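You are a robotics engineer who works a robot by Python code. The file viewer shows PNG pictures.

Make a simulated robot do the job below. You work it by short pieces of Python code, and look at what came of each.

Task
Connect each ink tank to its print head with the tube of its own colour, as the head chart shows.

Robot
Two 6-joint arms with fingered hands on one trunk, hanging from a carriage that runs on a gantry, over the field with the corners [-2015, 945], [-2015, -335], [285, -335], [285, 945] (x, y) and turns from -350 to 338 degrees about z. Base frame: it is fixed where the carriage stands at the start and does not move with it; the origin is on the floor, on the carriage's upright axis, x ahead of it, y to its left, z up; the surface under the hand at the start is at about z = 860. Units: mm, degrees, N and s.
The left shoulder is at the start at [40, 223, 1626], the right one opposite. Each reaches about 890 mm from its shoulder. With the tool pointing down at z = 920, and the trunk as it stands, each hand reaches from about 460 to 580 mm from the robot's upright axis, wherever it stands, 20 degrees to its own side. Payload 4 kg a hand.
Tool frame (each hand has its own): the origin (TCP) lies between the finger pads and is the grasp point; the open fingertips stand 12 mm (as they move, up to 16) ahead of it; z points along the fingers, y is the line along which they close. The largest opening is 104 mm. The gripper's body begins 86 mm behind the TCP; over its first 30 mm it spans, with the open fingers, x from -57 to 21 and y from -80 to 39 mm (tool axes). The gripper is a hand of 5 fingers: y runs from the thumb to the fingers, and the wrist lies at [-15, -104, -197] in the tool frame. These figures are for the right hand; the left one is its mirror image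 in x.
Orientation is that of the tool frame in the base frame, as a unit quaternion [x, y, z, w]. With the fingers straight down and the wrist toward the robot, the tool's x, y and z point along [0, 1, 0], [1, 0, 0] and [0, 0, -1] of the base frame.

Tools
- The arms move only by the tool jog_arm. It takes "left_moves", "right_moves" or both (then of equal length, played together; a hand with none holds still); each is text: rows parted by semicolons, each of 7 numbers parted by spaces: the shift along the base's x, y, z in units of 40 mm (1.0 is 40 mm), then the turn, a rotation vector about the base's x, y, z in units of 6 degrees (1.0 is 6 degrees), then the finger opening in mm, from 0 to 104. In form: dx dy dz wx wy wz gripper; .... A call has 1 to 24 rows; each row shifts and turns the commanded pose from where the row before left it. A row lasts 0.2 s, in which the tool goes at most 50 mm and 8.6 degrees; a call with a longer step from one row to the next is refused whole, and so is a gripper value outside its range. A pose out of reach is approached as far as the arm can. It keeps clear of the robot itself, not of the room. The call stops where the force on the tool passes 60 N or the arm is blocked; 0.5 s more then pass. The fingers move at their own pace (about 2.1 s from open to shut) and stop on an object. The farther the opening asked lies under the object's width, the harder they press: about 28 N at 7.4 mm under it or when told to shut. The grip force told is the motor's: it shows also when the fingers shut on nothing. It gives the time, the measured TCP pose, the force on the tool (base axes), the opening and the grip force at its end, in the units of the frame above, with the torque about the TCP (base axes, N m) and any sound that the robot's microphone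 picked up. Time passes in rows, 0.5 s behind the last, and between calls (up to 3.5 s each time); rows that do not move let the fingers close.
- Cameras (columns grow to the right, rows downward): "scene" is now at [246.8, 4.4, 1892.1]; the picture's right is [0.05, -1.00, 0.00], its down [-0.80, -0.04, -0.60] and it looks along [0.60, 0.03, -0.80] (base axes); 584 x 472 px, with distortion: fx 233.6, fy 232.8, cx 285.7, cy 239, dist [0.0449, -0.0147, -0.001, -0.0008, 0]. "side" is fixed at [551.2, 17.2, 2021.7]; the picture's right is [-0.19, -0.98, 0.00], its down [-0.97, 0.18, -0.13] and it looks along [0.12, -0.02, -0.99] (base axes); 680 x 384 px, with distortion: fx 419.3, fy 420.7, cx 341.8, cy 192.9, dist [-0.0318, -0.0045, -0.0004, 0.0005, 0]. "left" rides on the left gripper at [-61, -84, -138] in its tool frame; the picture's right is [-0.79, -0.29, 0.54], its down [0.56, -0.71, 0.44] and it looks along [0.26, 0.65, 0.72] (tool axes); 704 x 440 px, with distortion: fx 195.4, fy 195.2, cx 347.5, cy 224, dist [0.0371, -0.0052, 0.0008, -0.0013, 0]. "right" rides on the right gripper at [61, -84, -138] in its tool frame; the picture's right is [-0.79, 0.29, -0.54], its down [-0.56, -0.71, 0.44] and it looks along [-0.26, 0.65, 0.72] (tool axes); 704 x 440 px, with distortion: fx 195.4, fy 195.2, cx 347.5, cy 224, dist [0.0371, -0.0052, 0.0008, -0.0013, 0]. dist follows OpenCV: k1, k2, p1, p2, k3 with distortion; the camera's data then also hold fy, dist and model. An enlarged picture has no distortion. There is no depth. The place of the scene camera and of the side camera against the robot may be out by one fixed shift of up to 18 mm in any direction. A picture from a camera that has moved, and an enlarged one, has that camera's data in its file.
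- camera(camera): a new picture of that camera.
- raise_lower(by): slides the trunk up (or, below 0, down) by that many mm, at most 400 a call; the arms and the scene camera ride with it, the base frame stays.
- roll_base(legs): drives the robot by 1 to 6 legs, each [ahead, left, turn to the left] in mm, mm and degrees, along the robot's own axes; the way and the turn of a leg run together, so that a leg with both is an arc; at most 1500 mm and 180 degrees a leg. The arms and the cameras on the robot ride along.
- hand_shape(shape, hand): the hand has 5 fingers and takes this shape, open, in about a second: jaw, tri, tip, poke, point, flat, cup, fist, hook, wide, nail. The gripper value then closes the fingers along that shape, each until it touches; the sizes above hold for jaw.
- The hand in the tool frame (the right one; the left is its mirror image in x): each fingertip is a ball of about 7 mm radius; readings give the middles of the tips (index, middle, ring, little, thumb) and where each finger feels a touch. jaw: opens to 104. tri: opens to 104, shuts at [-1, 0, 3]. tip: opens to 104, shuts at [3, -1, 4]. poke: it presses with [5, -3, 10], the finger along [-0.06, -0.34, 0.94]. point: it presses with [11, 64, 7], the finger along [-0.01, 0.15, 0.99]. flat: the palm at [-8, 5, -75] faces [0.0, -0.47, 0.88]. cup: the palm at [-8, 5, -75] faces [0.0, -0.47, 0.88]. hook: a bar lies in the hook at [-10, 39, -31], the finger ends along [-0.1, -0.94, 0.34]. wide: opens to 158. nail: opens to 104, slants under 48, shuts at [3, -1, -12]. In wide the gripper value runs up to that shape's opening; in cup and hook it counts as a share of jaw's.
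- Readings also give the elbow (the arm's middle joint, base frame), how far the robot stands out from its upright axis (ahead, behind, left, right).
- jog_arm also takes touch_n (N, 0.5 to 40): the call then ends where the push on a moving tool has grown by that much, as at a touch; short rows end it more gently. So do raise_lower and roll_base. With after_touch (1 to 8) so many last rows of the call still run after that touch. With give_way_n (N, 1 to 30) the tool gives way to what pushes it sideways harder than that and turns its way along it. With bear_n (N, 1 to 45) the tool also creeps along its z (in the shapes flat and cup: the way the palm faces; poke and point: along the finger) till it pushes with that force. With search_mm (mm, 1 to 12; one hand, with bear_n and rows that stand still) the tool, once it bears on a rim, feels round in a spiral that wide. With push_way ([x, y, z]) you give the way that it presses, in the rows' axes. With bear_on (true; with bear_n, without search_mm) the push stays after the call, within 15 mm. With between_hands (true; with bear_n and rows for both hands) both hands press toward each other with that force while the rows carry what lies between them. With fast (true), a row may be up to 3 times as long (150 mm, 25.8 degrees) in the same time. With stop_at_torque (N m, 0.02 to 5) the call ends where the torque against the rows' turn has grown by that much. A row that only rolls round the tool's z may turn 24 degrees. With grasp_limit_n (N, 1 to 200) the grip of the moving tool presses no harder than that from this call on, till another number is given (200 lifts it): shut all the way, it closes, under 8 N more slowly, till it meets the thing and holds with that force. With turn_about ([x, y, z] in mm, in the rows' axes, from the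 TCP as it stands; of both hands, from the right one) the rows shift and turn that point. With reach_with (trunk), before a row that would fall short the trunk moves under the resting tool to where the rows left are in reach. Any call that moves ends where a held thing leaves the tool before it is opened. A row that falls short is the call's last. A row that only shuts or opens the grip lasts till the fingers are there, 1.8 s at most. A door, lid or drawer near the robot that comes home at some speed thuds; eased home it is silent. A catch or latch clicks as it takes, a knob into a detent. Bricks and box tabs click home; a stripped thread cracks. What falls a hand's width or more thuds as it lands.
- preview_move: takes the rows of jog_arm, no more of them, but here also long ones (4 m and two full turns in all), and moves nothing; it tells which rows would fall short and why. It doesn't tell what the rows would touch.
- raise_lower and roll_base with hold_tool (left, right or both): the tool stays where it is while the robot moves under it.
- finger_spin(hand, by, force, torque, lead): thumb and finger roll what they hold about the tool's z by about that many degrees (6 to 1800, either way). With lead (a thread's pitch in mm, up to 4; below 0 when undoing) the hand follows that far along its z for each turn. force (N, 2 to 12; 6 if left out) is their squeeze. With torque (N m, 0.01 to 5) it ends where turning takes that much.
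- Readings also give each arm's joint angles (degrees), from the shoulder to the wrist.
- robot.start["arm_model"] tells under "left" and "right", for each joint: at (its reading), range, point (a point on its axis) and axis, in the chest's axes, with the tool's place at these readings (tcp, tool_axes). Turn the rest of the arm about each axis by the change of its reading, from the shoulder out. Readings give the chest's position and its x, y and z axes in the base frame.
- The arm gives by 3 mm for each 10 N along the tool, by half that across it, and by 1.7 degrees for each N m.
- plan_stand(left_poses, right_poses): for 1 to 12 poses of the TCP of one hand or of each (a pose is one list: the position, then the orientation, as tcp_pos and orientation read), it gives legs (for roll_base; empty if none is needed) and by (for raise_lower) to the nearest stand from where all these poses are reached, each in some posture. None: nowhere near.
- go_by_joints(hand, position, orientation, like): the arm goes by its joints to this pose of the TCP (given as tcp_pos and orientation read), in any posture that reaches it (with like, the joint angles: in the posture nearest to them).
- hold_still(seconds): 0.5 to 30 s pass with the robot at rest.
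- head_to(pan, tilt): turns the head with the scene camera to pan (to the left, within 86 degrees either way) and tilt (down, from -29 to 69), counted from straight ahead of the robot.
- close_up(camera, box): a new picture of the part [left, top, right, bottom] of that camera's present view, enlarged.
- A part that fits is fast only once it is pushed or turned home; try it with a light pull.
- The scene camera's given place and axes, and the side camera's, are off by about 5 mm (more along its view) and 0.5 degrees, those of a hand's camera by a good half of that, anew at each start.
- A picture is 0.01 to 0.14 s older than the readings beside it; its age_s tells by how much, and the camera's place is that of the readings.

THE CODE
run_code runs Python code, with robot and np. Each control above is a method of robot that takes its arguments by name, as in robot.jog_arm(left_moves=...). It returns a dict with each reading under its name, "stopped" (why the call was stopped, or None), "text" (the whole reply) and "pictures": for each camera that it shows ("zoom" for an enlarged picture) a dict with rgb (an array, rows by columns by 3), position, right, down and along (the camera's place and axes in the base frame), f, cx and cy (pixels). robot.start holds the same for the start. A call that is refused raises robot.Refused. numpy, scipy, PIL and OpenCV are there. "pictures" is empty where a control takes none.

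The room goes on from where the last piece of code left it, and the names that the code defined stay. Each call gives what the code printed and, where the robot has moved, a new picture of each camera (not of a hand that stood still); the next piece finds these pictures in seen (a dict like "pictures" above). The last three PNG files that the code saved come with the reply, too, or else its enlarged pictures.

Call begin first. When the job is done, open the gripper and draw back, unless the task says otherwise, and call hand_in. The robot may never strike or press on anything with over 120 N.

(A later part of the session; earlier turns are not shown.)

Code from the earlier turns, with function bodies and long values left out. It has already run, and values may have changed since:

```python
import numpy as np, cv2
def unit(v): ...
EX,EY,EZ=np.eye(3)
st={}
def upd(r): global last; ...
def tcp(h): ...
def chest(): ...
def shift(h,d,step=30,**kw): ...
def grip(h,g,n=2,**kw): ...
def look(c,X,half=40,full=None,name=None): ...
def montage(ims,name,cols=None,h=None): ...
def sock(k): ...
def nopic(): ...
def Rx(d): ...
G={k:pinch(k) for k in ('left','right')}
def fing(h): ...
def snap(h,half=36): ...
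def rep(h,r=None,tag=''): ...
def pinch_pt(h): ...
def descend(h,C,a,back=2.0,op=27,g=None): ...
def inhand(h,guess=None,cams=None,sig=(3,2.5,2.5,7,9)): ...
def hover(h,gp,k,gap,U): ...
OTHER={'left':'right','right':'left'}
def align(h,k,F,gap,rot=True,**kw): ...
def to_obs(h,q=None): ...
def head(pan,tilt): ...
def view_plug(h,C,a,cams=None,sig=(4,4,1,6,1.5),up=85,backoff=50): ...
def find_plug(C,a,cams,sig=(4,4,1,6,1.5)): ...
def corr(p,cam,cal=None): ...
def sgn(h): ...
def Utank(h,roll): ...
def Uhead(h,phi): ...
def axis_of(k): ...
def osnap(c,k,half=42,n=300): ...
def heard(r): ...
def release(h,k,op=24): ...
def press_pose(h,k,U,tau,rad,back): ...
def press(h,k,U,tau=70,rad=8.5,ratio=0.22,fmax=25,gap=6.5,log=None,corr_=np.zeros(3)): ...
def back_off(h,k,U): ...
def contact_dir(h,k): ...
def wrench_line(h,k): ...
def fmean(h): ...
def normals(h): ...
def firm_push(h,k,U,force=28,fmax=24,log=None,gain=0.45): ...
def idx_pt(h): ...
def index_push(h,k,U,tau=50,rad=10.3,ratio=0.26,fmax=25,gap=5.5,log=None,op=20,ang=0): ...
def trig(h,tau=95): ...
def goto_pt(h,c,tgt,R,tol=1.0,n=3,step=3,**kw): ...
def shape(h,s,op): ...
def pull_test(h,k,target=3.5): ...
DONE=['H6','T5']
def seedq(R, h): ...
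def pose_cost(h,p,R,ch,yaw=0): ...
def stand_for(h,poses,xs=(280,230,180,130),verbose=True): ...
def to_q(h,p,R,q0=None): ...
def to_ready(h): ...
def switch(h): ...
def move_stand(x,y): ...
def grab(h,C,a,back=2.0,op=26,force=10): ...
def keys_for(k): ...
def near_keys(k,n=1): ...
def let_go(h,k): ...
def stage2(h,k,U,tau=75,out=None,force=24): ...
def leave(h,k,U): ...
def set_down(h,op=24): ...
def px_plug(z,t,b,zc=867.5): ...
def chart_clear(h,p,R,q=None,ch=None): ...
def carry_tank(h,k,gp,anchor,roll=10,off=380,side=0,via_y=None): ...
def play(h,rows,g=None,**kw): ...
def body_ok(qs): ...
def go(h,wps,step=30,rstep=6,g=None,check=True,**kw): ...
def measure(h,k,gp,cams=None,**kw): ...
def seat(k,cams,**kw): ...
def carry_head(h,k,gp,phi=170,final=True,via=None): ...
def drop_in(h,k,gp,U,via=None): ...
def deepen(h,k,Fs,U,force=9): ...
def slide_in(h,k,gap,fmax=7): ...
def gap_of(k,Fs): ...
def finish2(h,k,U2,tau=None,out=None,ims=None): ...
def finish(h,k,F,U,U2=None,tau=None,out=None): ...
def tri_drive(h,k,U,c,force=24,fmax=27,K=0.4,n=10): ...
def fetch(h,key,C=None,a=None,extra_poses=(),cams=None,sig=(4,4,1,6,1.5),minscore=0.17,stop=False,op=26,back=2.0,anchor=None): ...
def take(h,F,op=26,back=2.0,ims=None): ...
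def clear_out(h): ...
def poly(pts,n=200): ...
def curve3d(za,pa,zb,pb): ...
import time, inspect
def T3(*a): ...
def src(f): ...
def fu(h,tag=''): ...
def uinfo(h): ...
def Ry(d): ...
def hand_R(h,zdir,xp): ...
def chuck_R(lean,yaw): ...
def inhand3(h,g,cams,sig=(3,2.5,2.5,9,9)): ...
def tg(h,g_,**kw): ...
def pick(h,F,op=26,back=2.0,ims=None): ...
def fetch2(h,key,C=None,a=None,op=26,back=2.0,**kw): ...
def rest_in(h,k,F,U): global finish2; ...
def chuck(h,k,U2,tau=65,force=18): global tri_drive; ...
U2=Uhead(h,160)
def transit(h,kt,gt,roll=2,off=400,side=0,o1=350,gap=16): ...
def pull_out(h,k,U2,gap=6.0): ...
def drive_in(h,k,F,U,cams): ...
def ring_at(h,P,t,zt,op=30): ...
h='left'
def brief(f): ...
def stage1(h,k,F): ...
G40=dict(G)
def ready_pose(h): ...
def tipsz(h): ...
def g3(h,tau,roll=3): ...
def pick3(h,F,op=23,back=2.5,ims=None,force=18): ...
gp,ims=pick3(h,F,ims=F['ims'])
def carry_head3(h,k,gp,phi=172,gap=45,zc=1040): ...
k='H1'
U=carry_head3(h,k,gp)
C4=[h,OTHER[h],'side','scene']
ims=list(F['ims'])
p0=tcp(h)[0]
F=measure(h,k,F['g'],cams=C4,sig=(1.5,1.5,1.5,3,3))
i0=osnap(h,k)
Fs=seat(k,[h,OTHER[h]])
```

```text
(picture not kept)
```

```python
brief(stage2); brief(leave)
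G[h]=G40[h]
res=finish2(h,k,Uhead(h,160)); print(DONE)
clear_out(h)
z=look('side',[900,250,900],200,name='c.png')
```

```text
stage2 : axis_of k call1 =A sock k call1 =S trig h, tau call2 =g3 unit U, A A, U @ * - call1 =U out pop_jump_ k 0 binary_su 'H' bool(==) pop_jump_ A unary_neg 62 * U 4 * + jump_forw A unary_neg 45 * U 50 * + jump_forw out =out pose_for g3, S out + A, U call4 unpack_se =p, R k 0 binary_su 'T' bool(==) pop_jump_ shift h, U 22 * 5 ('step',) call_kw3 pop_top turn h, p R 7 ('step',) call_kw4 pop_top shape h 'tri' 27 call3 pop_top k 0 binary_su 'H' bool(==) pop_jump_ S, A 45 * - jump_forw S, A 24.5 * - U 30 * + =mid go h pose_for g3, mid A, U call4 build_lis 5 3.5 ('step', 'touch_n') call_kw4 =r r 'stopped' binary_su to_bool pop_jump_ rep h 'blocked' ('tag',) call_kw2 pop_top False osnap h, k call2 osnap OTHER h binary_su k call2 build_lis build_tup return_va goto_pt h, g3 0 binary_su S, A 24.5 * - R 3.5 ('touch_n',) call_kw5 unpack_se =e, s print '  at grip' e st h '_force' + binary_su s copy to_bool pop_jump_ pop_top 'touch' call4 pop_top osnap h, k call2 osnap OTHER h binary_su k call2 build_lis =ims np linalg norm e call1 3.5 bool(>) pop_jump_ False ims build_tup return_va tri_drive h, k U, g3 0 binary_su force ('force',) call_kw5 =ok ok to_bool pop_jump_ pull_test h, k call2 pop_top DONE append k call1 pop_top ok ims build_tup return_va
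leave : axis_of k call1 =A unit U, A A, U @ * - call1 =U grip h 27 3 ('n',) call_kw3 pop_top k 0 binary_su 'H' bool(==) pop_jump_ shift h, A unary_neg 30 * 4 4 ('step', 'touch_n') call_kw4 pop_top seat k, h OTHER h binary_su build_lis call2 =F shift h, A unary_neg 70 * 10 4 ('step', 'touch_n') call_kw4 =r jump_forw shift h, A unary_neg 10 * U 28 * + 4 4 ('step', 'touch_n') call_kw4 pop_top seat k, h OTHER h binary_su build_lis call2 =F shift h, A unary_neg 35 * U 45 * + 10 4 ('step', 'touch_n') call_kw4 =r rep h 'left' ('tag',) call_kw2 pop_top r 'stopped' binary_su to_bool pop_jump_ shape h 'tip' 26 call3 pop_top F return_va
  at grip [-0.39  0.83 -0.22] [0.5, 0.1, 0.7] None
  push fa 12.0 fu 3.5 ft 1.4 | back 21.5 u -0.9 t -0.1 | Mu 23 Mt -2 | th [0.6, -12.4, 3.3] touch xx--x gf 24  
  push fa 12.0 fu 4.7 ft 0.1 | back 18.1 u 0.4 t -0.5 | Mu -8 Mt -36 | th [0.6, -12.4, 3.3] touch xx--x gf 24 ['heard: snap'] 
  pull fa 3.8 ;  pull fa -0.2 ;  pull fa 0.1 ;  pull fa -3.0 ;
H1 shoulder gap 0.5 lat [-0.15 -0.25  0.  ] axis [-0.01  0.01 -1.  ] [0.36, 0.32]
left L t 1454.5 tcp [931.7, 341.5, 1040.0] F [-0.2, 0.4, 0.4] w 29.0 gf 0.0 q [ 42   4  82  34 -96 -64]  
['H6', 'T5', 'H8', 'T10', 'H9', 'T7', 'T4', 'H1']
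obs L t 1462.8 tcp [790.6, 356.0, 1084.4] F [-0.3, 0.5, -0.2] w 23.8 gf 0.0 q [ 13  23 126  42 -88  50]
at 1463 s; pictures: scene, left, side, a.png, c.png
```

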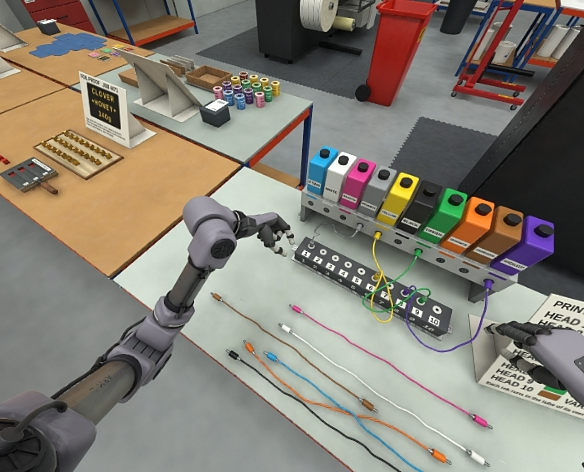

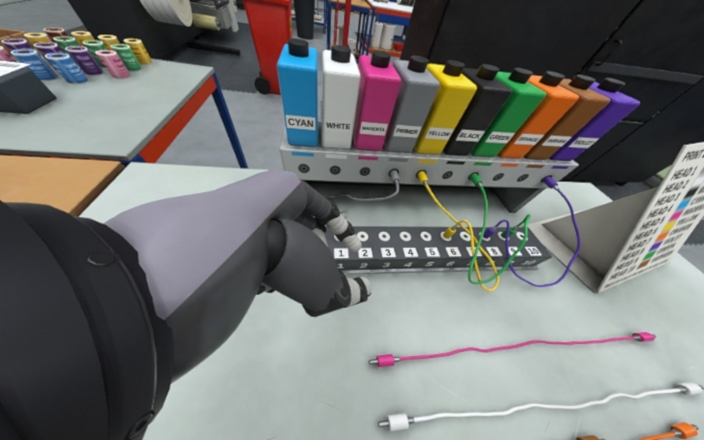

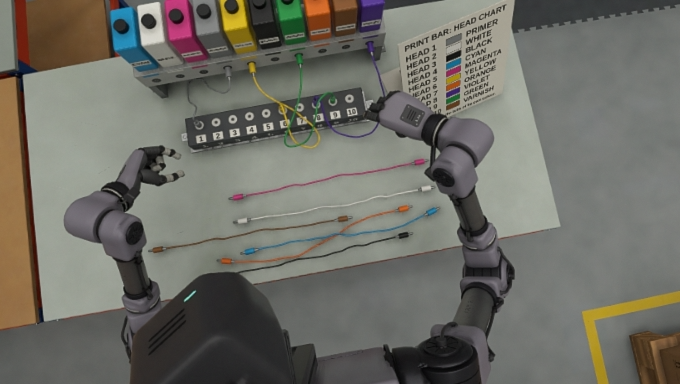

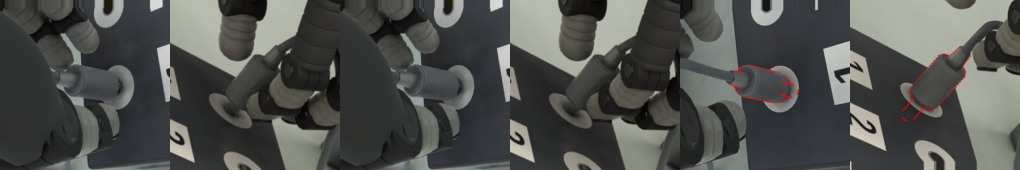

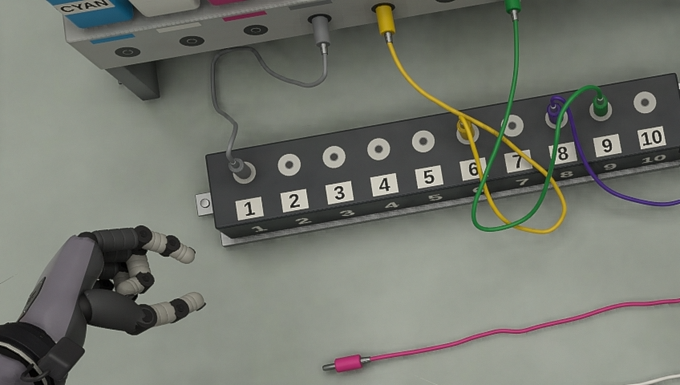

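```python
print(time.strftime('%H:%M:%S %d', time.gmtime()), DONE, chest()[0], st['left_shape'], st['right_shape'])
def pick(h,F,op=26,back=2.0,ims=None,tries=3):
    ims=list(ims or [])
    for t_ in range(tries):
        a=unit(F['a']*[1,1,0]); descend(h,F['C'],a,back=back,op=op)
        for i in range(3):
            if st[h+'_force'][2]>2.5: break
            shift(h,[0,0,-1.3],step=0.65)
        dz=pinch_pt(h)[2]-F['C'][2]; print('  pressed %.1f N, pinch height %.1f'%(st[h+'_force'][2],dz)); ims.append(snap(h))
        if dz>4.4:
            montage(ims,'a.png',h=200); print('STOPPED: fingers stand too high'); return None,ims
        for g_ in (18,14,11,8,5): tg(h,g_,grasp_limit_n=10)
        fing(h)
        for d in (6,12): shift(h,[0,0,d],step=2 if d<7 else 4)
        robot_r=upd(robot.hold_still(seconds=1.0)); fing(h)
        if st[h+'_grip_force']>=8.3 and st[h+'_grip_width']>7: break
        print('  weak grip: putting it down again')
        shift(h,[0,0,-19],step=2.5,touch_n=2); grip(h,op,3); shift(h,[0,0,15],step=4)
        if t_==tries-1: montage(ims,'a.png',h=200); return None,ims
        F=view_plug(h,F['C'],a,sig=(5,5,1,10,1.5)); ims=list(F['ims'])
        if min(F['score'])<0.17: montage(ims,'a.png',h=200); print('STOPPED: poor view'); return None,ims
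    shift(h,-20*a+[0,0,50],step=12); fing(h)
    Fi=inhand(h); ims+=Fi['ims']; montage(ims,'a.png',h=200)
    if st[h+'_grip_force']<8 or min(Fi['score'])<0.15: print('WARNING: grip weakened or poor view')
    return Fi['g'],ims
h='right'
F,gp=fetch2(h,'magentaL'); nopic()
```

```text
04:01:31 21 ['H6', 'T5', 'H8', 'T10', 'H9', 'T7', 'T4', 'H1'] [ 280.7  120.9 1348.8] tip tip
obs L t 1466.5 tcp [801.5, 349.5, 1124.0] F [0.3, -0.7, -0.3] w 23.8 gf 0.1 q [ 14  33 126  67 -71 -27]  
stand 1.2 230 458 [[0, 5, 103, 30, -63, 25], [1, 18, 114, 38, -71, 36], [6, 22, 124, 41, -82, 46]]
obs R t 1471.9 tcp [790.4, -112.3, 1084.8] F [0.4, -0.1, -0.3] w 30.7 gf 0.0 q [ 13  23 126  43 -88  50]  
rolled [227.3, 460.6, 1348.2] [230.8, 461.5, 0.6] None []
plug [729.62 278.37 867.83] dir 90.7 pitch 0.3 score [0.61, 0.57] off [1.35 0.24]
STOPPED after view
down R t 1480.9 tcp [732.5, 272.8, 869.8] F [-0.8, -0.4, 0.1] w 26.2 gf 0.1 q [  1   6 103  32 -63  24] touch row 11 
  pinch-C [2.81 1.52 1.7 ]
  w 26.2 gf 0.1 idx [7.2, 19.5, 3.6] thumb [0.1, -21.2, 3.7] touch [[3.6, 21.5, 11.9], None] []
  pressed 4.2 N, pinch height 1.2
  w 15.5 gf 9.9 idx [6.2, 9.9, 3.1] thumb [1.3, -12.6, 2.7] touch [[4.1, 5.9, 2.9], [0.5, -9.6, 5.1]] []
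  w 15.4 gf 4.5 idx [5.7, 10.5, 3.0] thumb [1.3, -12.6, 2.7] touch [[4.4, 6.1, 3.9], [0.9, -6.0, 4.2]] []
  weak grip: putting it down again
plug [732.36 279.39 868.27] dir 91.2 pitch 0.8 score [0.61, 0.59] off [2.33 0.99]
down R t 1500.6 tcp [732.9, 271.6, 869.5] F [0.0, 1.1, 1.4] w 27.1 gf 0.0 q [  1   6 102  32 -63  24] touch row 11 
  pinch-C [ 0.44 -0.7   0.93]
  w 27.1 gf 0.0 idx [6.7, 18.4, 3.2] thumb [0.5, -21.2, 3.5] touch [[2.2, 20.7, 11.2], [-5.8, -21.3, 10.8]] []
  pressed 4.1 N, pinch height 1.0
  w 19.1 gf 9.7 idx [6.0, 10.3, 1.7] thumb [0.6, -11.8, 1.4] touch [[3.8, 6.5, 3.0], [0.2, -9.0, 5.5]] []
  w 10.3 gf 3.9 idx [6.8, 11.7, 4.1] thumb [1.0, -11.9, 2.9] touch [[3.5, 7.3, 5.1], [1.9, -6.3, 4.9]] []
  weak grip: putting it down again
plug [732.94 280.18 868.46] dir 92.3 pitch 0.3 score [0.6, 0.59] off [ 0.94 -0.44]
down R t 1519.9 tcp [734.5, 271.6, 870.7] F [-0.8, -0.4, 0.5] w 25.9 gf 0.1 q [  2   6 102  33 -64  23] touch row 10 
  pinch-C [ 1.32 -1.5   1.93]
  w 25.9 gf 0.1 idx [6.6, 18.7, 3.7] thumb [0.0, -21.5, 3.0] touch [None, [-5.1, -22.5, 11.9]] []
!! R t 1521.4 tcp [734.4, 271.1, 870.7] F [0.8, -1.4, 1.6] w 24.1 gf 0.2 q [  2   7 102  33 -64  23] stopped in row 2 (right hand): the held thing left the tool; the commanded pose is now the measured one 
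Traceback (most recent call last):
  File "code172", line 27, in <module>
    F,gp=fetch2(h,'magentaL'); nopic()
         ~~~~~~^^^^^^^^^^^^^^
  File "code139", line 21, in fetch2
    gp,ims=pick(h,F,op,back,F['ims']); return F,gp
           ~~~~^^^^^^^^^^^^^^^^^^^^^^
  File "code172", line 8, in pick
    shift(h,[0,0,-1.3],step=0.65)
    ~~~~~^^^^^^^^^^^^^^^^^^^^^^^^
RuntimeError: move cut short
at 1521 s; pictures: scene, right, left, side, a.png
```

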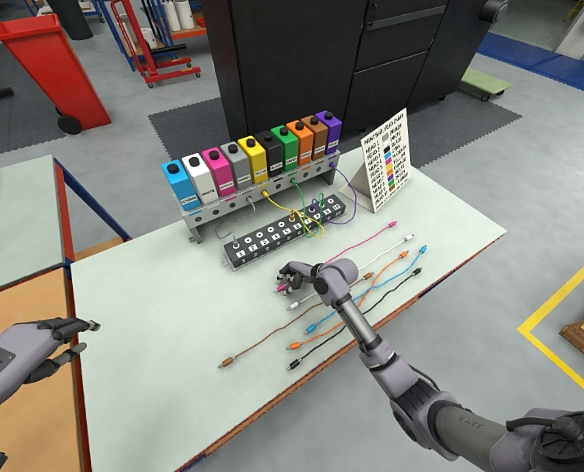

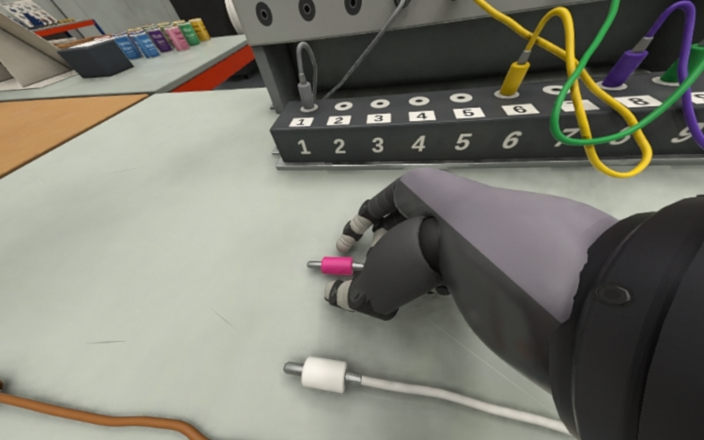

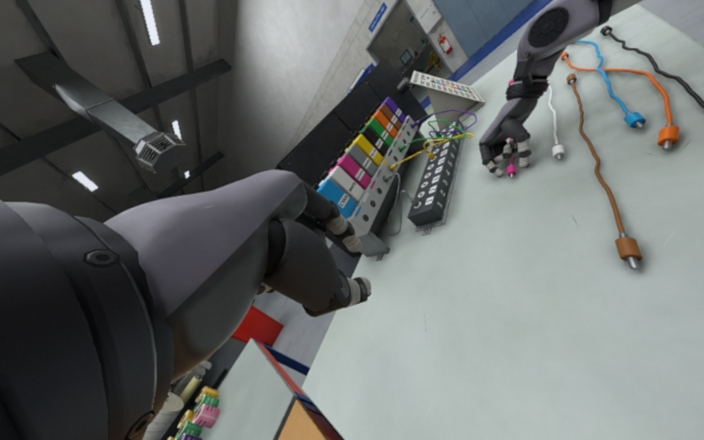

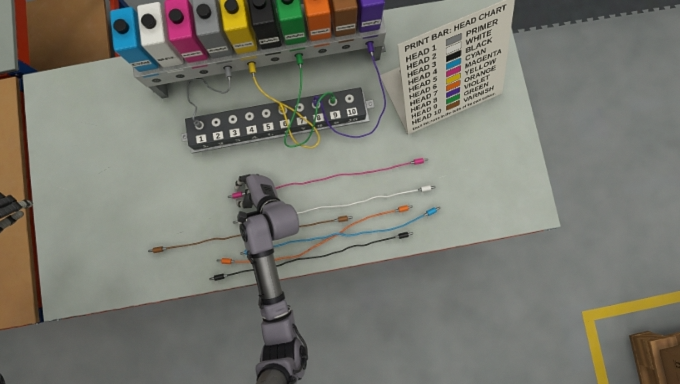

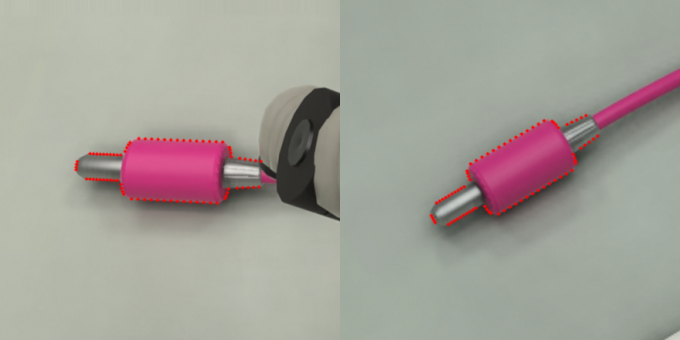

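```python
def sshift(h,d,**kw):
    try: return shift(h,d,**kw)
    except RuntimeError as e:
        if 'cut short' not in str(e): raise
        print('  (cut short)')
def close_lift(h):
    for g_ in (18,14,11,8,5): tg(h,g_,grasp_limit_n=10)
    print('  Fz %.1f'%st[h+'_force'][2]); fing(h)
    for d in (6,12): shift(h,[0,0,d],step=2 if d<7 else 4)
    upd(robot.hold_still(seconds=1.0)); fing(h)
    return st[h+'_grip_force']>=8.3 and st[h+'_grip_width']>7
tg(h,24); sshift(h,[0,0,0.6],step=0.6); rep(h); fing(h)
ok=close_lift(h); print(ok); nopic()
```

```text
R t 1523.2 tcp [733.9, 272.0, 868.9] F [-0.1, 0.1, 2.0] w 22.2 gf 0.0 q [  2   7 102  33 -64  23]  
  w 22.2 gf 0.0 idx [6.0, 18.6, 4.0] thumb [-0.3, -19.7, 3.3] touch [None, [-6.0, -21.1, 11.6]] []
  Fz 3.6
  w 10.2 gf 10.0 idx [6.1, 10.2, 4.5] thumb [0.1, -12.3, 2.2] touch [[4.2, 6.3, 5.4], [-0.4, -7.4, 3.9]] []
  w 12.5 gf 4.1 idx [5.4, 9.6, 2.7] thumb [0.2, -13.1, 1.6] touch [[3.9, 5.7, 4.9], [0.6, -6.5, 4.8]] []
False
at 1532 s; pictures: scene, right, side, n.png
```

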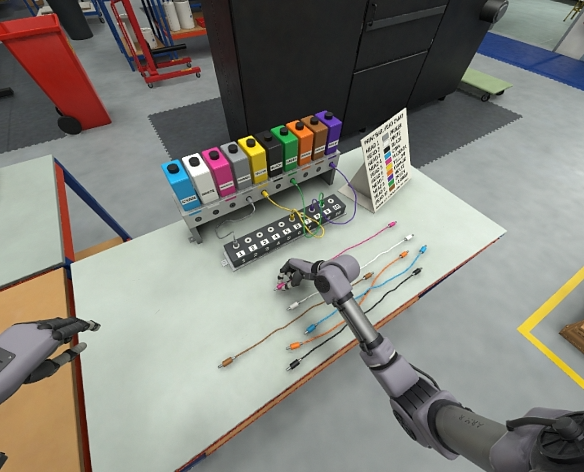

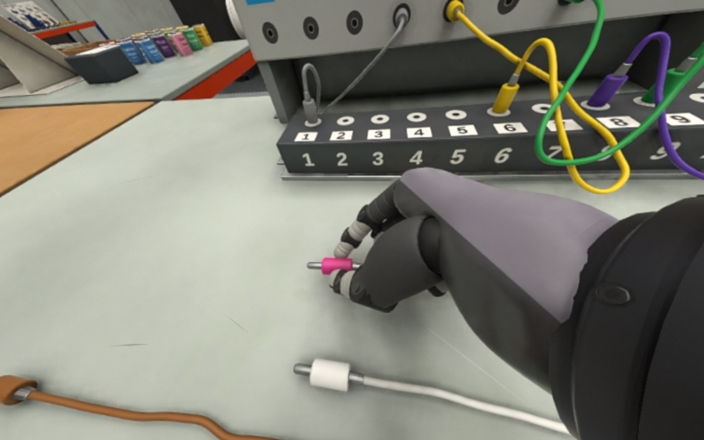

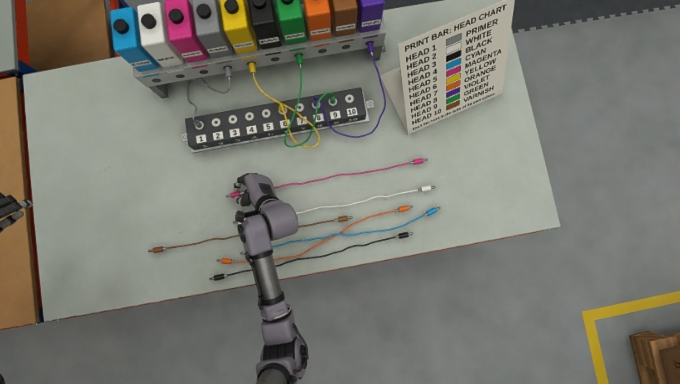

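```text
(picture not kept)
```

```python
sshift(h,[0,0,-19],step=2.5,touch_n=2); tg(h,26); sshift(h,[0,0,15],step=4)
F=view_plug(h,F['C'],EY,sig=(5,5,1,10,1.5)); a=unit(F['a']*[1,1,0])
descend(h,F['C'],a,back=2,op=26)
for g_ in (18,14,11,5): tg(h,g_,grasp_limit_n=4)
print('  Fz %.1f'%st[h+'_force'][2]); fing(h)
for d in (6,8): shift(h,[0,0,d],step=2 if d<7 else 4)
fing(h)
for lim in (6,8,10):
    tg(h,5,grasp_limit_n=lim); fing(h)
Fi=inhand(h); nopic()
```

```text
plug [941.82 338.3  939.75] dir 90.6 pitch 0.6 score [0.16, 0.14] off [-0.57 -1.32]
down R t 1543.5 tcp [941.0, 330.4, 937.9] F [-1.0, 0.3, 0.4] w 27.8 gf 0.0 q [ 40  -3  58  25 -58  22]  
  pinch-C [-0.85 -0.8  -2.14]
  w 27.8 gf 0.0 idx [7.0, 20.6, 3.8] thumb [-0.4, -22.3, 3.2] touch [None, [1.1, -17.1, 4.1]] []
  Fz 1.3
  w 22.8 gf 3.8 idx [6.5, 12.5, 3.6] thumb [-0.7, -18.8, 1.6] touch [None, [1.6, -12.9, 4.5]] []
  w 14.3 gf 3.1 idx [5.6, 8.2, 1.5] thumb [-0.6, -12.9, 1.9] touch [None, [2.6, -9.7, 6.2]] []
!! R t 1569.6 tcp [939.9, 330.9, 950.3] F [-1.8, -0.9, 0.0] w 10.9 gf 3.8 q [ 40  -3  60  24 -61  23] stopped in row 2 (right hand): the held thing left the tool; the commanded pose is now the measured one 
  (cut at 5)
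  w 10.9 gf 3.8 idx [6.7, 6.8, 1.9] thumb [-1.4, -11.2, 2.2] touch [None, [3.6, -9.2, 7.4]] []
  w 6.2 gf 0.1 idx [6.2, 12.4, 4.3] thumb [-0.9, -10.5, 1.9] touch [None, [4.1, -9.2, 6.8]] []
  w 4.8 gf 0.1 idx [6.3, 9.0, 3.7] thumb [-0.1, -10.4, 3.2] touch [None, [3.4, -9.0, 8.4]] []
inhand dC(a,lat,u) [ 2.53  1.21 -4.79] yaw,pitch [-6.33  7.03] score [0.16, 0.14] off [2.96 2.01]
at 1571 s; pictures: scene, right, side, n.png
```

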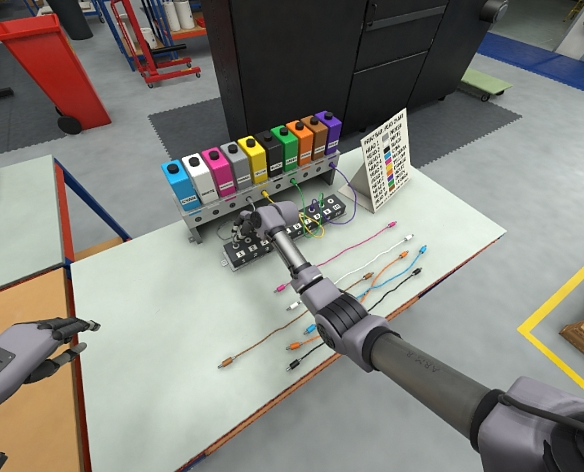

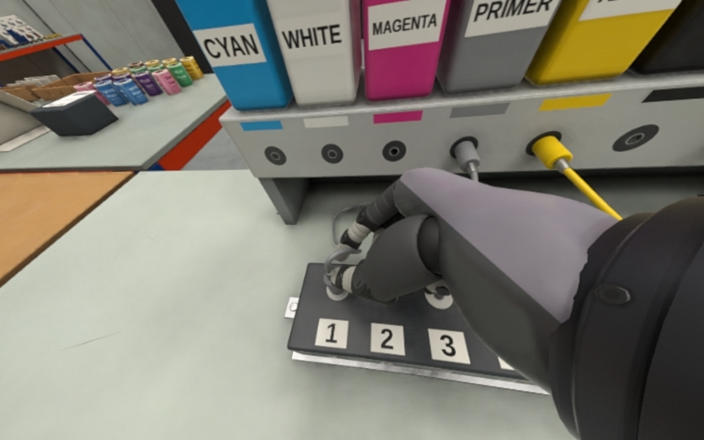

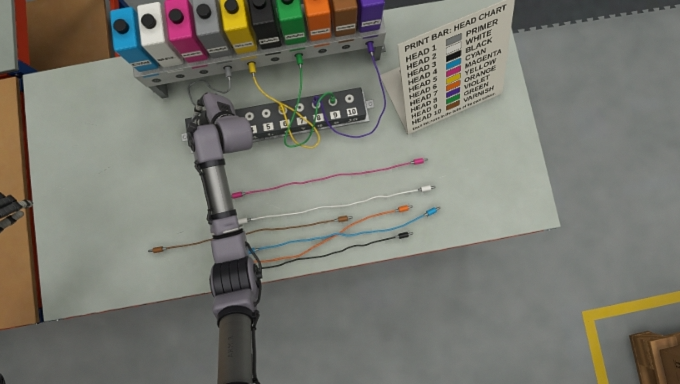

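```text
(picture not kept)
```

```python
i0=snap(h)
tg(h,32); fing(h)
r=sshift(h,[0,-22,22],step=4,touch_n=3); rep(h); i1=snap(h)
r=sshift(h,[0,-20,55],step=6,touch_n=3); rep(h); fing(h)
Fs=seat('H1',['right','left']); montage([i0,i1]+Fs['ims'],'a.png',h=300); nopic()
```

```text
w 32.2 gf 0.1 idx [6.6, 21.8, 3.9] thumb [-0.1, -23.5, 2.8] touch None 
 R t 1574.7 tcp [941.3, 309.7, 972.8] F [-0.4, -0.2, -0.2] w 32.2 gf 0.0 q [ 40   0  64  26 -64  24]  
 R t 1577.4 tcp [940.5, 289.9, 1026.8] F [0.6, 0.4, 0.0] w 32.2 gf 0.1 q [ 42   2  71  27 -73  27]  
  w 32.2 gf 0.1 idx [6.6, 21.8, 3.9] thumb [-0.1, -23.5, 2.8] touch None 
H1 shoulder gap 0.0 lat [0.15 0.31 0.  ] axis [-0.01 -0.03 -1.  ] [0.34, 0.25]
at 1577 s; pictures: scene, right, side, a.png, n.png
```

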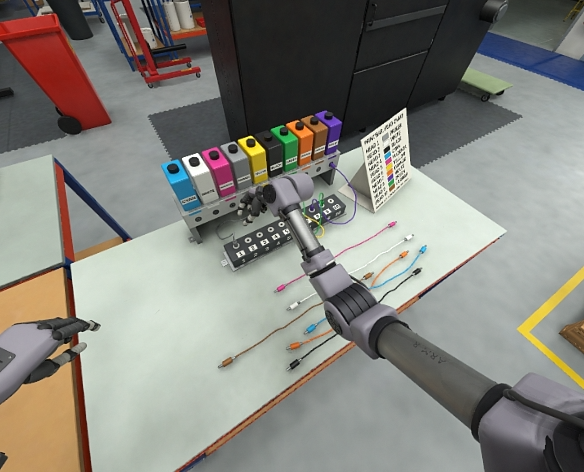

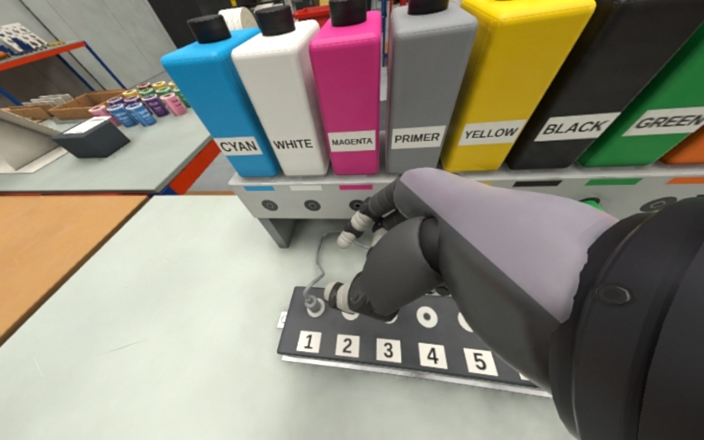

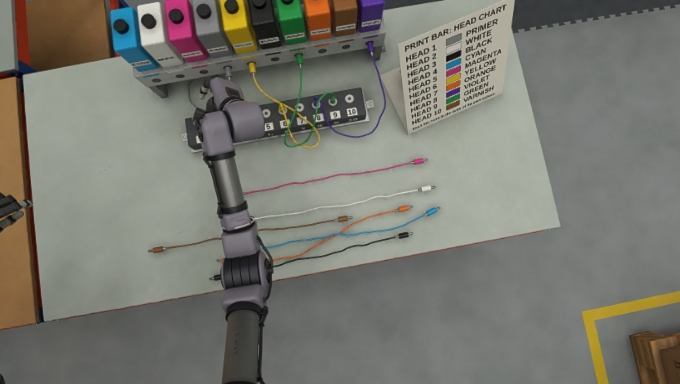

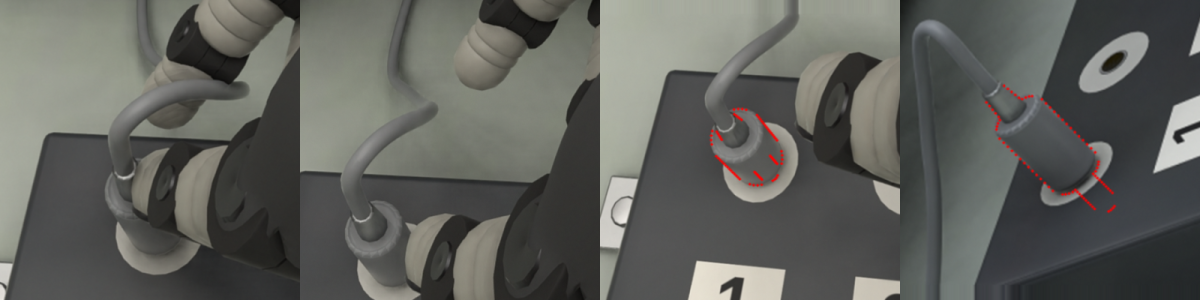

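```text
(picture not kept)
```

```python
shift(h,[-110,0,30],step=20)
def vp(h,C,a,**kw):
    C=np.array(C,float); assert C[2]<880 or kw.pop('high',False)
    F=view_plug(h,C,a,**kw)
    if min(F['score'])<0.17 or abs(F['C'][2]-C[2])>3.5:
        montage(F['ims'],'a.png'); raise RuntimeError('poor view')
    return F
F=vp(h,[733,280,867.5],EY,sig=(5,5,1,10,1.5)); a=unit(F['a']*[1,1,0])
descend(h,F['C'],a,back=2,op=26)
for g_ in (18,14,11,5): tg(h,g_,grasp_limit_n=4)
print('  Fz %.1f'%st[h+'_force'][2]); fing(h)
for d in (6,8): shift(h,[0,0,d],step=2 if d<7 else 4)
fing(h)
for lim in (6,8,10):
    tg(h,5,grasp_limit_n=lim); fing(h)
Fi=inhand(h); montage(Fi['ims'],'a.png'); nopic()
```

```text
plug [737.13 279.05 867.2 ] dir 92.0 pitch 0.5 score [0.58, 0.59] off [0.78 1.79]
down R t 1584.7 tcp [738.1, 273.3, 868.7] F [0.4, -0.6, 0.5] w 27.3 gf 0.1 q [  2   6 101  33 -64  23] touch row 10 
  pinch-C [0.75 1.34 1.22]
  w 27.3 gf 0.1 idx [7.4, 19.4, 3.2] thumb [0.2, -21.1, 3.3] touch [None, [-5.4, -23.3, 11.4]] []
  Fz 1.9
  w 14.3 gf 2.6 idx [6.9, 11.8, 4.6] thumb [1.0, -13.2, 2.3] touch [[4.2, 6.9, 4.9], [-1.5, -10.9, 6.0]] []
  w 14.6 gf 3.0 idx [6.9, 11.8, 4.6] thumb [-0.7, -12.9, 2.0] touch [[4.2, 6.8, 5.2], [0.0, -6.6, 3.9]] []
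  w 14.6 gf 2.8 idx [6.9, 11.8, 4.6] thumb [-0.7, -12.9, 2.0] touch [[4.3, 7.7, 5.4], [0.8, -6.7, 3.9]] []
  w 13.9 gf 3.9 idx [5.8, 12.4, 4.8] thumb [-0.7, -12.9, 2.0] touch [[3.8, 6.7, 4.6], [-0.4, -7.4, 4.3]] []
  w 13.9 gf 4.4 idx [6.3, 10.7, 3.2] thumb [0.8, -12.8, 2.4] touch [[4.0, 7.3, 5.5], [0.9, -6.6, 3.8]] []
inhand dC(a,lat,u) [ 0.01 -1.84 -3.58] yaw,pitch [-1.17  2.02] score [0.47, 0.41] off [0.43 0.36]
at 1593 s; pictures: scene, right, side, a.png, n.png
```

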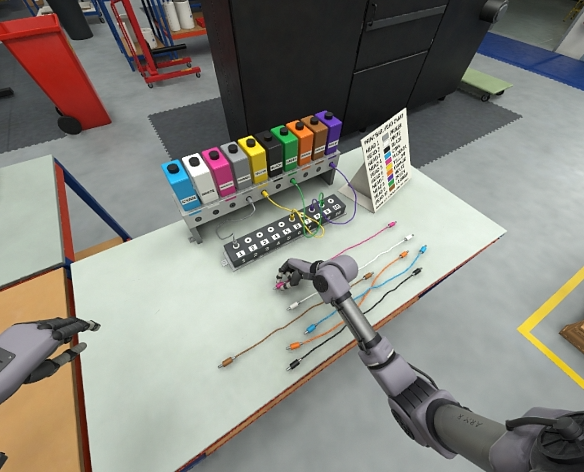

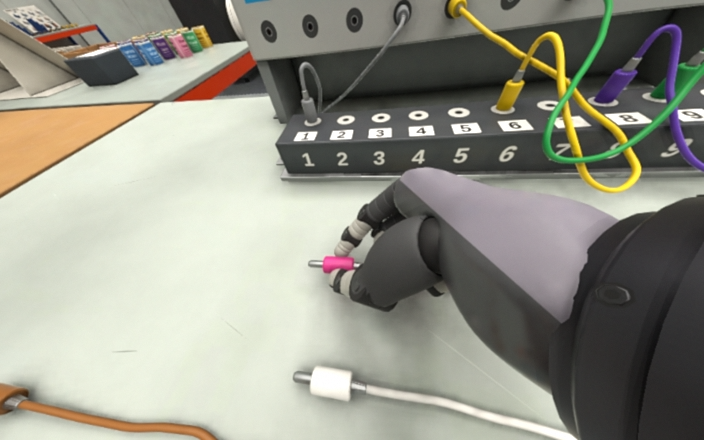

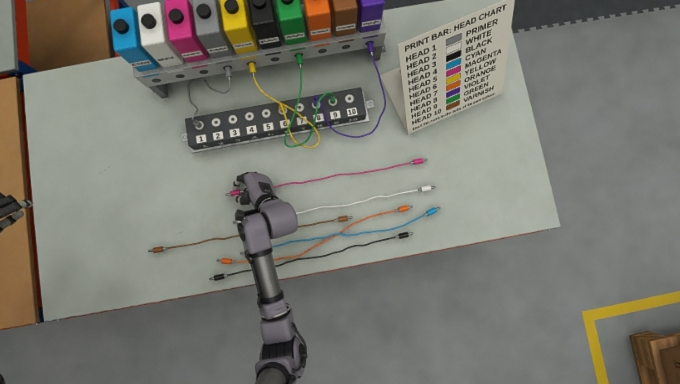

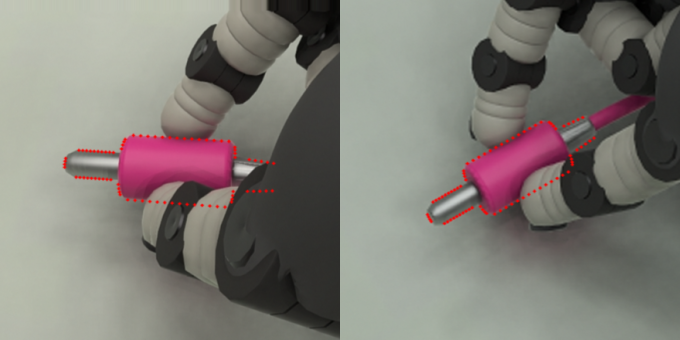

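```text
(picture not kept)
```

```python
for lim in (14,18,22):
    tg(h,5,grasp_limit_n=lim); fing(h)
upd(robot.hold_still(seconds=3.0)); fing(h)
Fi=inhand(h); montage(Fi['ims'],'a.png'); nopic()
```

```text
w 12.3 gf 6.1 idx [6.2, 11.2, 3.6] thumb [-0.5, -11.6, 1.4] touch [[3.7, 7.0, 5.0], [1.5, -5.7, 4.0]] []
  w 10.3 gf 7.8 idx [6.2, 11.2, 3.6] thumb [-0.1, -11.5, 3.0] touch [[3.9, 7.5, 5.0], [0.1, -6.2, 2.7]] []
  w 10.1 gf 7.9 idx [6.2, 11.2, 3.6] thumb [0.1, -10.5, 3.0] touch [[4.4, 6.6, 5.0], [-0.1, -6.3, 4.2]] []
  w 10.1 gf 8.6 idx [6.2, 11.2, 3.6] thumb [1.0, -11.1, 2.1] touch [[4.0, 7.2, 4.5], [1.2, -5.5, 4.2]] []
inhand dC(a,lat,u) [ 0.73 -2.9  -5.48] yaw,pitch [1.33 1.97] score [0.45, 0.39] off [1.13 0.11]
at 1598 s; pictures: scene, right, side, a.png, n.png
```

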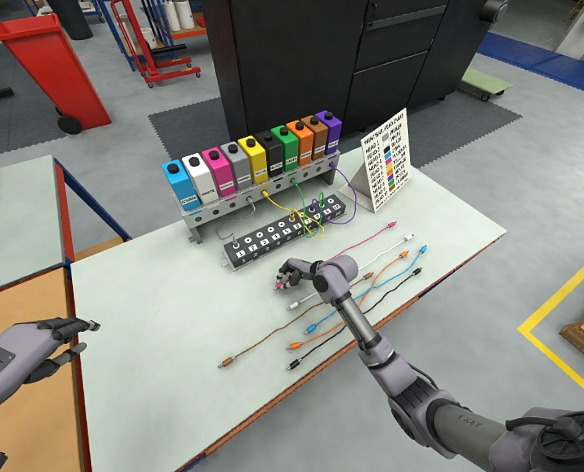

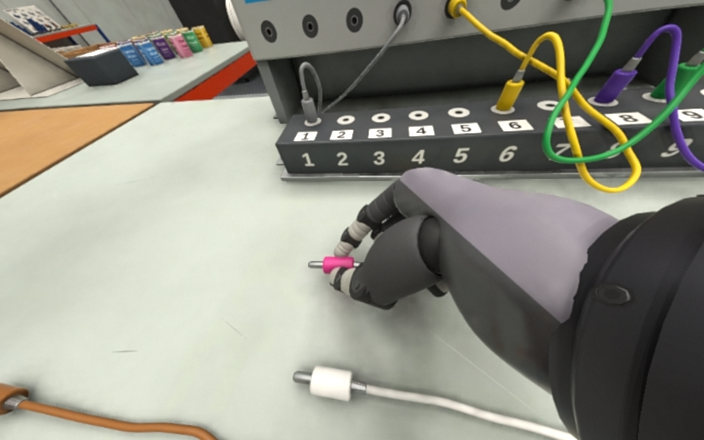

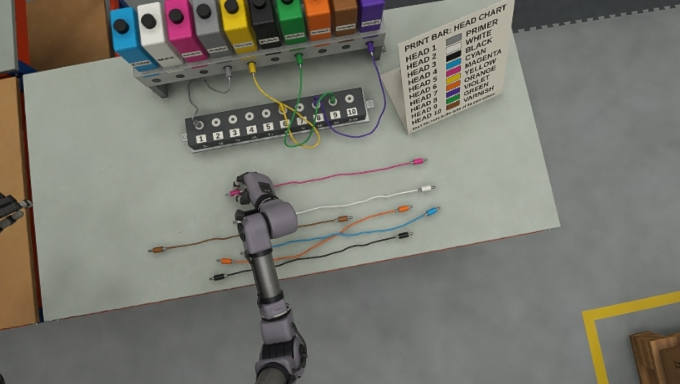

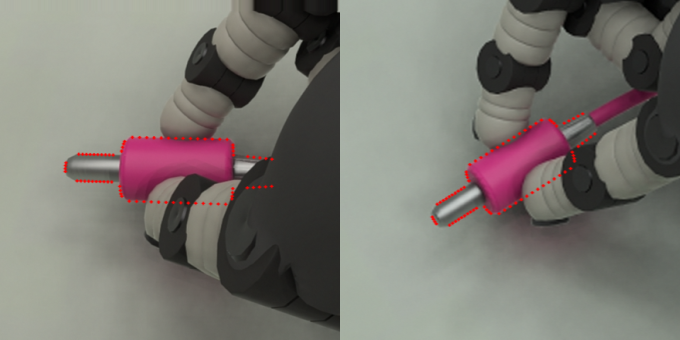

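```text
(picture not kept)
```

```python
gp=Fi['g']; k='H5'
shift(h,[0,-25,55],step=10); fing(h)
U=carry_head(h,k,gp,phi=165)
F=measure(h,k,gp); montage(F['ims'],'a.png'); nopic()
```

```text
w 10.1 gf 8.7 idx [6.2, 11.2, 3.6] thumb [1.0, -11.1, 2.1] touch [[4.6, 7.0, 5.5], [1.1, -5.5, 3.7]] []
stand 0.0 228 461 [[24, 14, 81, 53, -46, -95], [51, 11, 47, 39, -74, -80], [13, 22, 112, 46, -57, -72]]
hover R t 1614.6 tcp [926.3, 156.7, 961.5] F [0.7, 0.1, 0.5] w 10.3 gf 9.3 q [ 23  15  82  52 -46 -94]  
  w 10.3 gf 9.3 idx [6.2, 11.2, 3.6] thumb [0.9, -11.4, 1.7] touch [[5.7, 7.4, 5.6], [1.4, -6.2, 3.5]] []
[('right', [0.2, -0.4, 0.3], ['H5', 'H4', 'H3']), ('left', [1.2, 0.3, 1.0], ['H5', 'H4', 'H3'])]
meas lat [-2.08 -0.21  0.  ] gap 12.4 axis [-0.03  0.   -1.  ] ang 1.8 score [0.43, 0.3] | inhand [ 2.83 -2.18 -4.77] [1.51 3.8 ]
at 1615 s; pictures: scene, right, side, a.png, n.png
```

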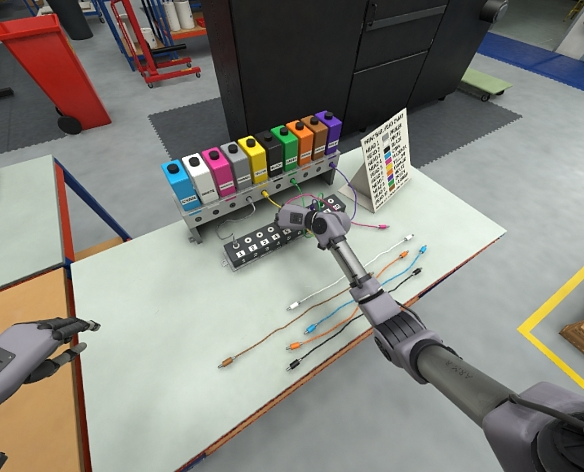

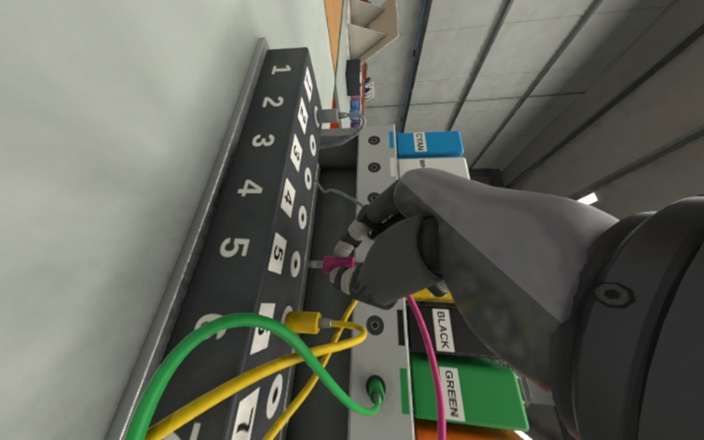

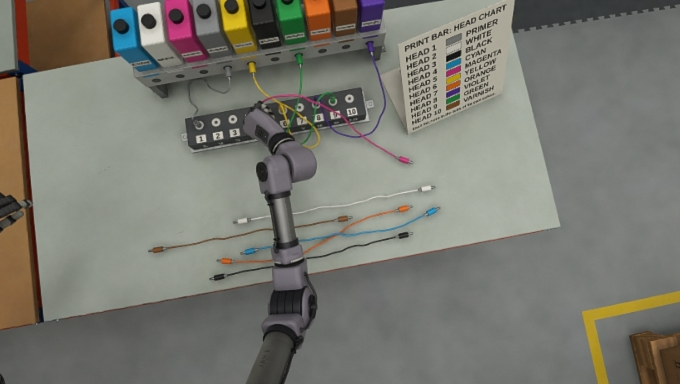

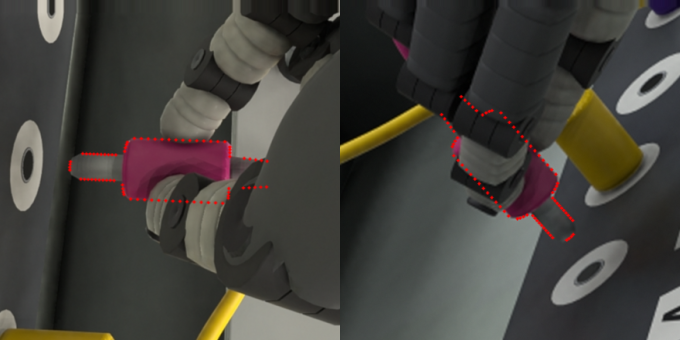

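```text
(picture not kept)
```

```python
box=rest_in(h,k,F,U)
U2=Uhead(h,160)
move_stand(280,chest()[0][1]) if False else None
out=chuck(h,k,U2,65)
montage([osnap(h,k),osnap(OTHER[h],k)],'b.png'); nopic()
```

```text
[('right', [-0.5, -0.5, -0.9], ['H5', 'H4', 'H3']), ('left', [1.1, 0.2, 1.0], ['H5', 'H4', 'H3'])]
meas lat [-0.19 -1.44  0.  ] gap 4.6 axis [-0.   -0.06 -1.  ] ang 3.6 score [0.38, 0.29] | inhand [ 0.73 -2.38 -5.1 ] [5.11 3.03]
[('right', [1.3, -0.9, 0.1], ['H5', 'H4', 'H3']), ('left', [1.2, 0.2, 1.1], ['H5', 'H4', 'H3'])]
meas lat [-0.47  0.61  0.  ] gap 1.2 axis [ 0.    0.03 -1.  ] ang 1.8 score [0.34, 0.3] | inhand [ 2.73 -1.62 -3.73] [3.06 3.32]
[('right', [-0.4, 0.6, 0.1], ['H5', 'H4', 'H3']), ('left', [1.3, 0.4, 0.9], ['H5', 'H4', 'H3'])]
meas lat [0.08 0.47 0.  ] gap 3.3 axis [ 0.  0. -1.] ang 0.3 score [0.39, 0.26] | inhand [ 2.43 -1.61 -5.21] [3.15 3.21]
entry R t 1619.5 tcp [927.8, 156.1, 946.0] F [0.1, -0.4, 0.2] w 10.2 gf 9.1 q [  23   15   78   58  -42 -100]  
[('right', [-0.4, -0.1, -0.4], ['H5', 'H4', 'H3']), ('left', [1.1, 0.2, 0.9], ['H5', 'H4', 'H3'])]
meas lat [0.1  0.02 0.  ] gap -2.7 axis [-0.07  0.02 -1.  ] ang 4.3 score [0.33, 0.26] | inhand [ 2.22 -2.62 -6.98] [3.21 7.53]
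!! R t 1621.6 tcp [928.6, 156.4, 941.6] F [-0.5, -0.7, 0.2] w 5.1 gf 12.8 q [  23   15   78   58  -42 -100] stopped in row 3 (right hand): the held thing left the tool; the commanded pose is now the measured one 
Traceback (most recent call last):
  File "code179", line 1, in <module>
    box=rest_in(h,k,F,U)
  File "code141", line 6, in rest_in
    try: finish(h,k,F,U)
         ~~~~~~^^^^^^^^^
  File "code161", line 16, in stage1
    p0=tcp(h)[0]; slide_in(h,k,F['gap'],fmax=5.5)
                  ~~~~~~~~^^^^^^^^^^^^^^^^^^^^^^^
RuntimeError: move cut short
at 1622 s; pictures: scene, right, side, 2716_zoom.png, 2717_zoom.png, 2718_zoom.png
```

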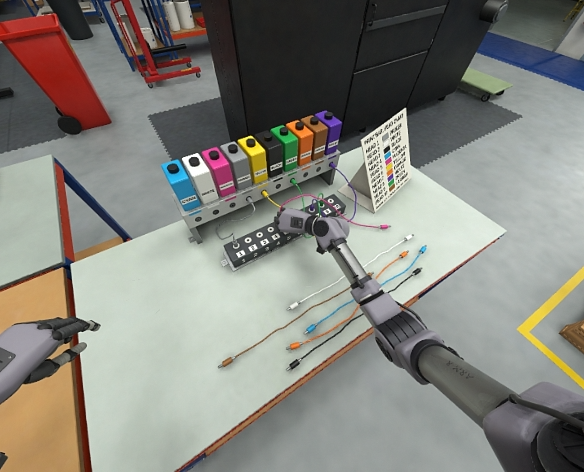

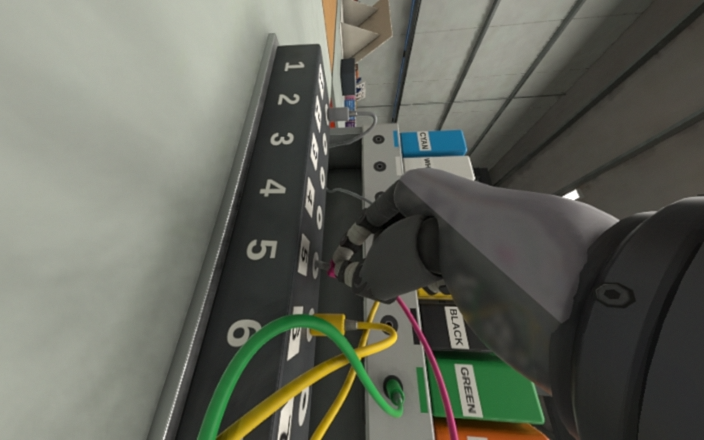

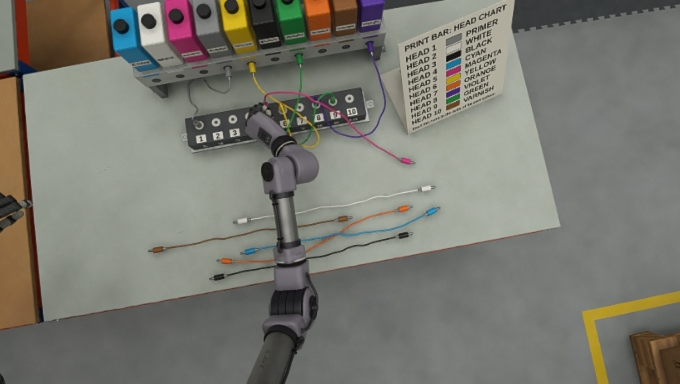

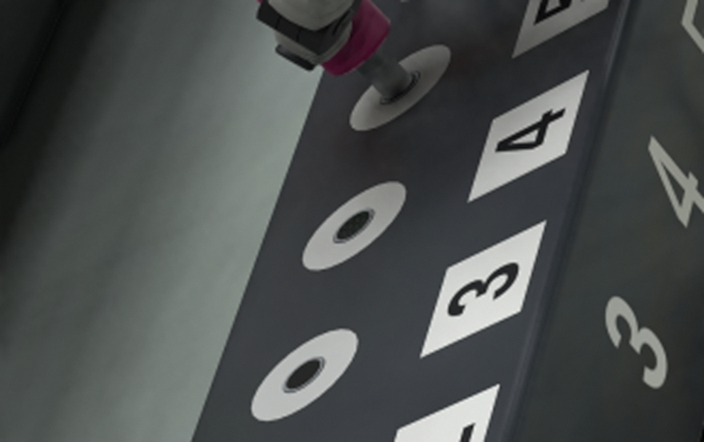

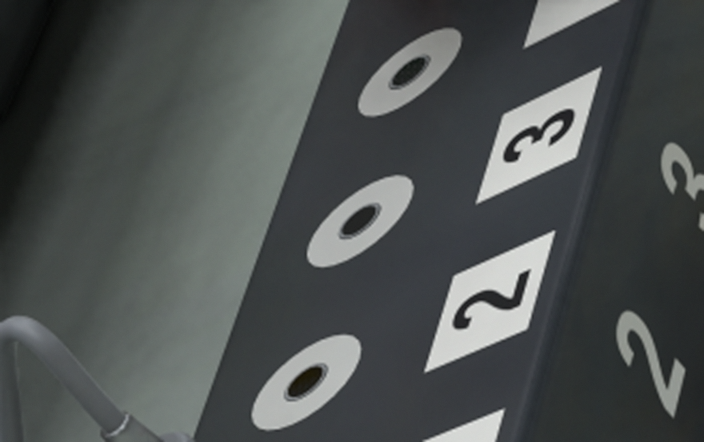

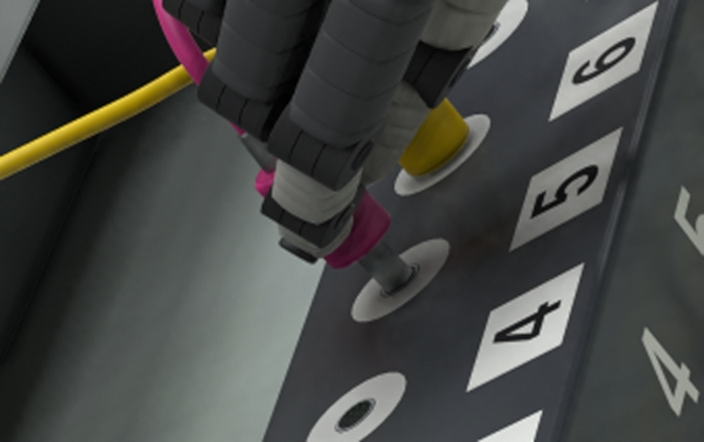

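```python
fing(h)
z4=look('right',sock(k)+[0,0,22],40,name='d.png'); z3=look('left',sock(k)+[0,0,22],45,name='c.png'); z=look('side',sock(k)+[0,0,22],55,name='a.png')
```

```text
w 5.1 gf 12.8 idx [5.3, 5.1, 3.5] thumb [-0.1, -4.3, 1.5] touch None
at 1622 s; pictures: d.png, c.png, a.png
```

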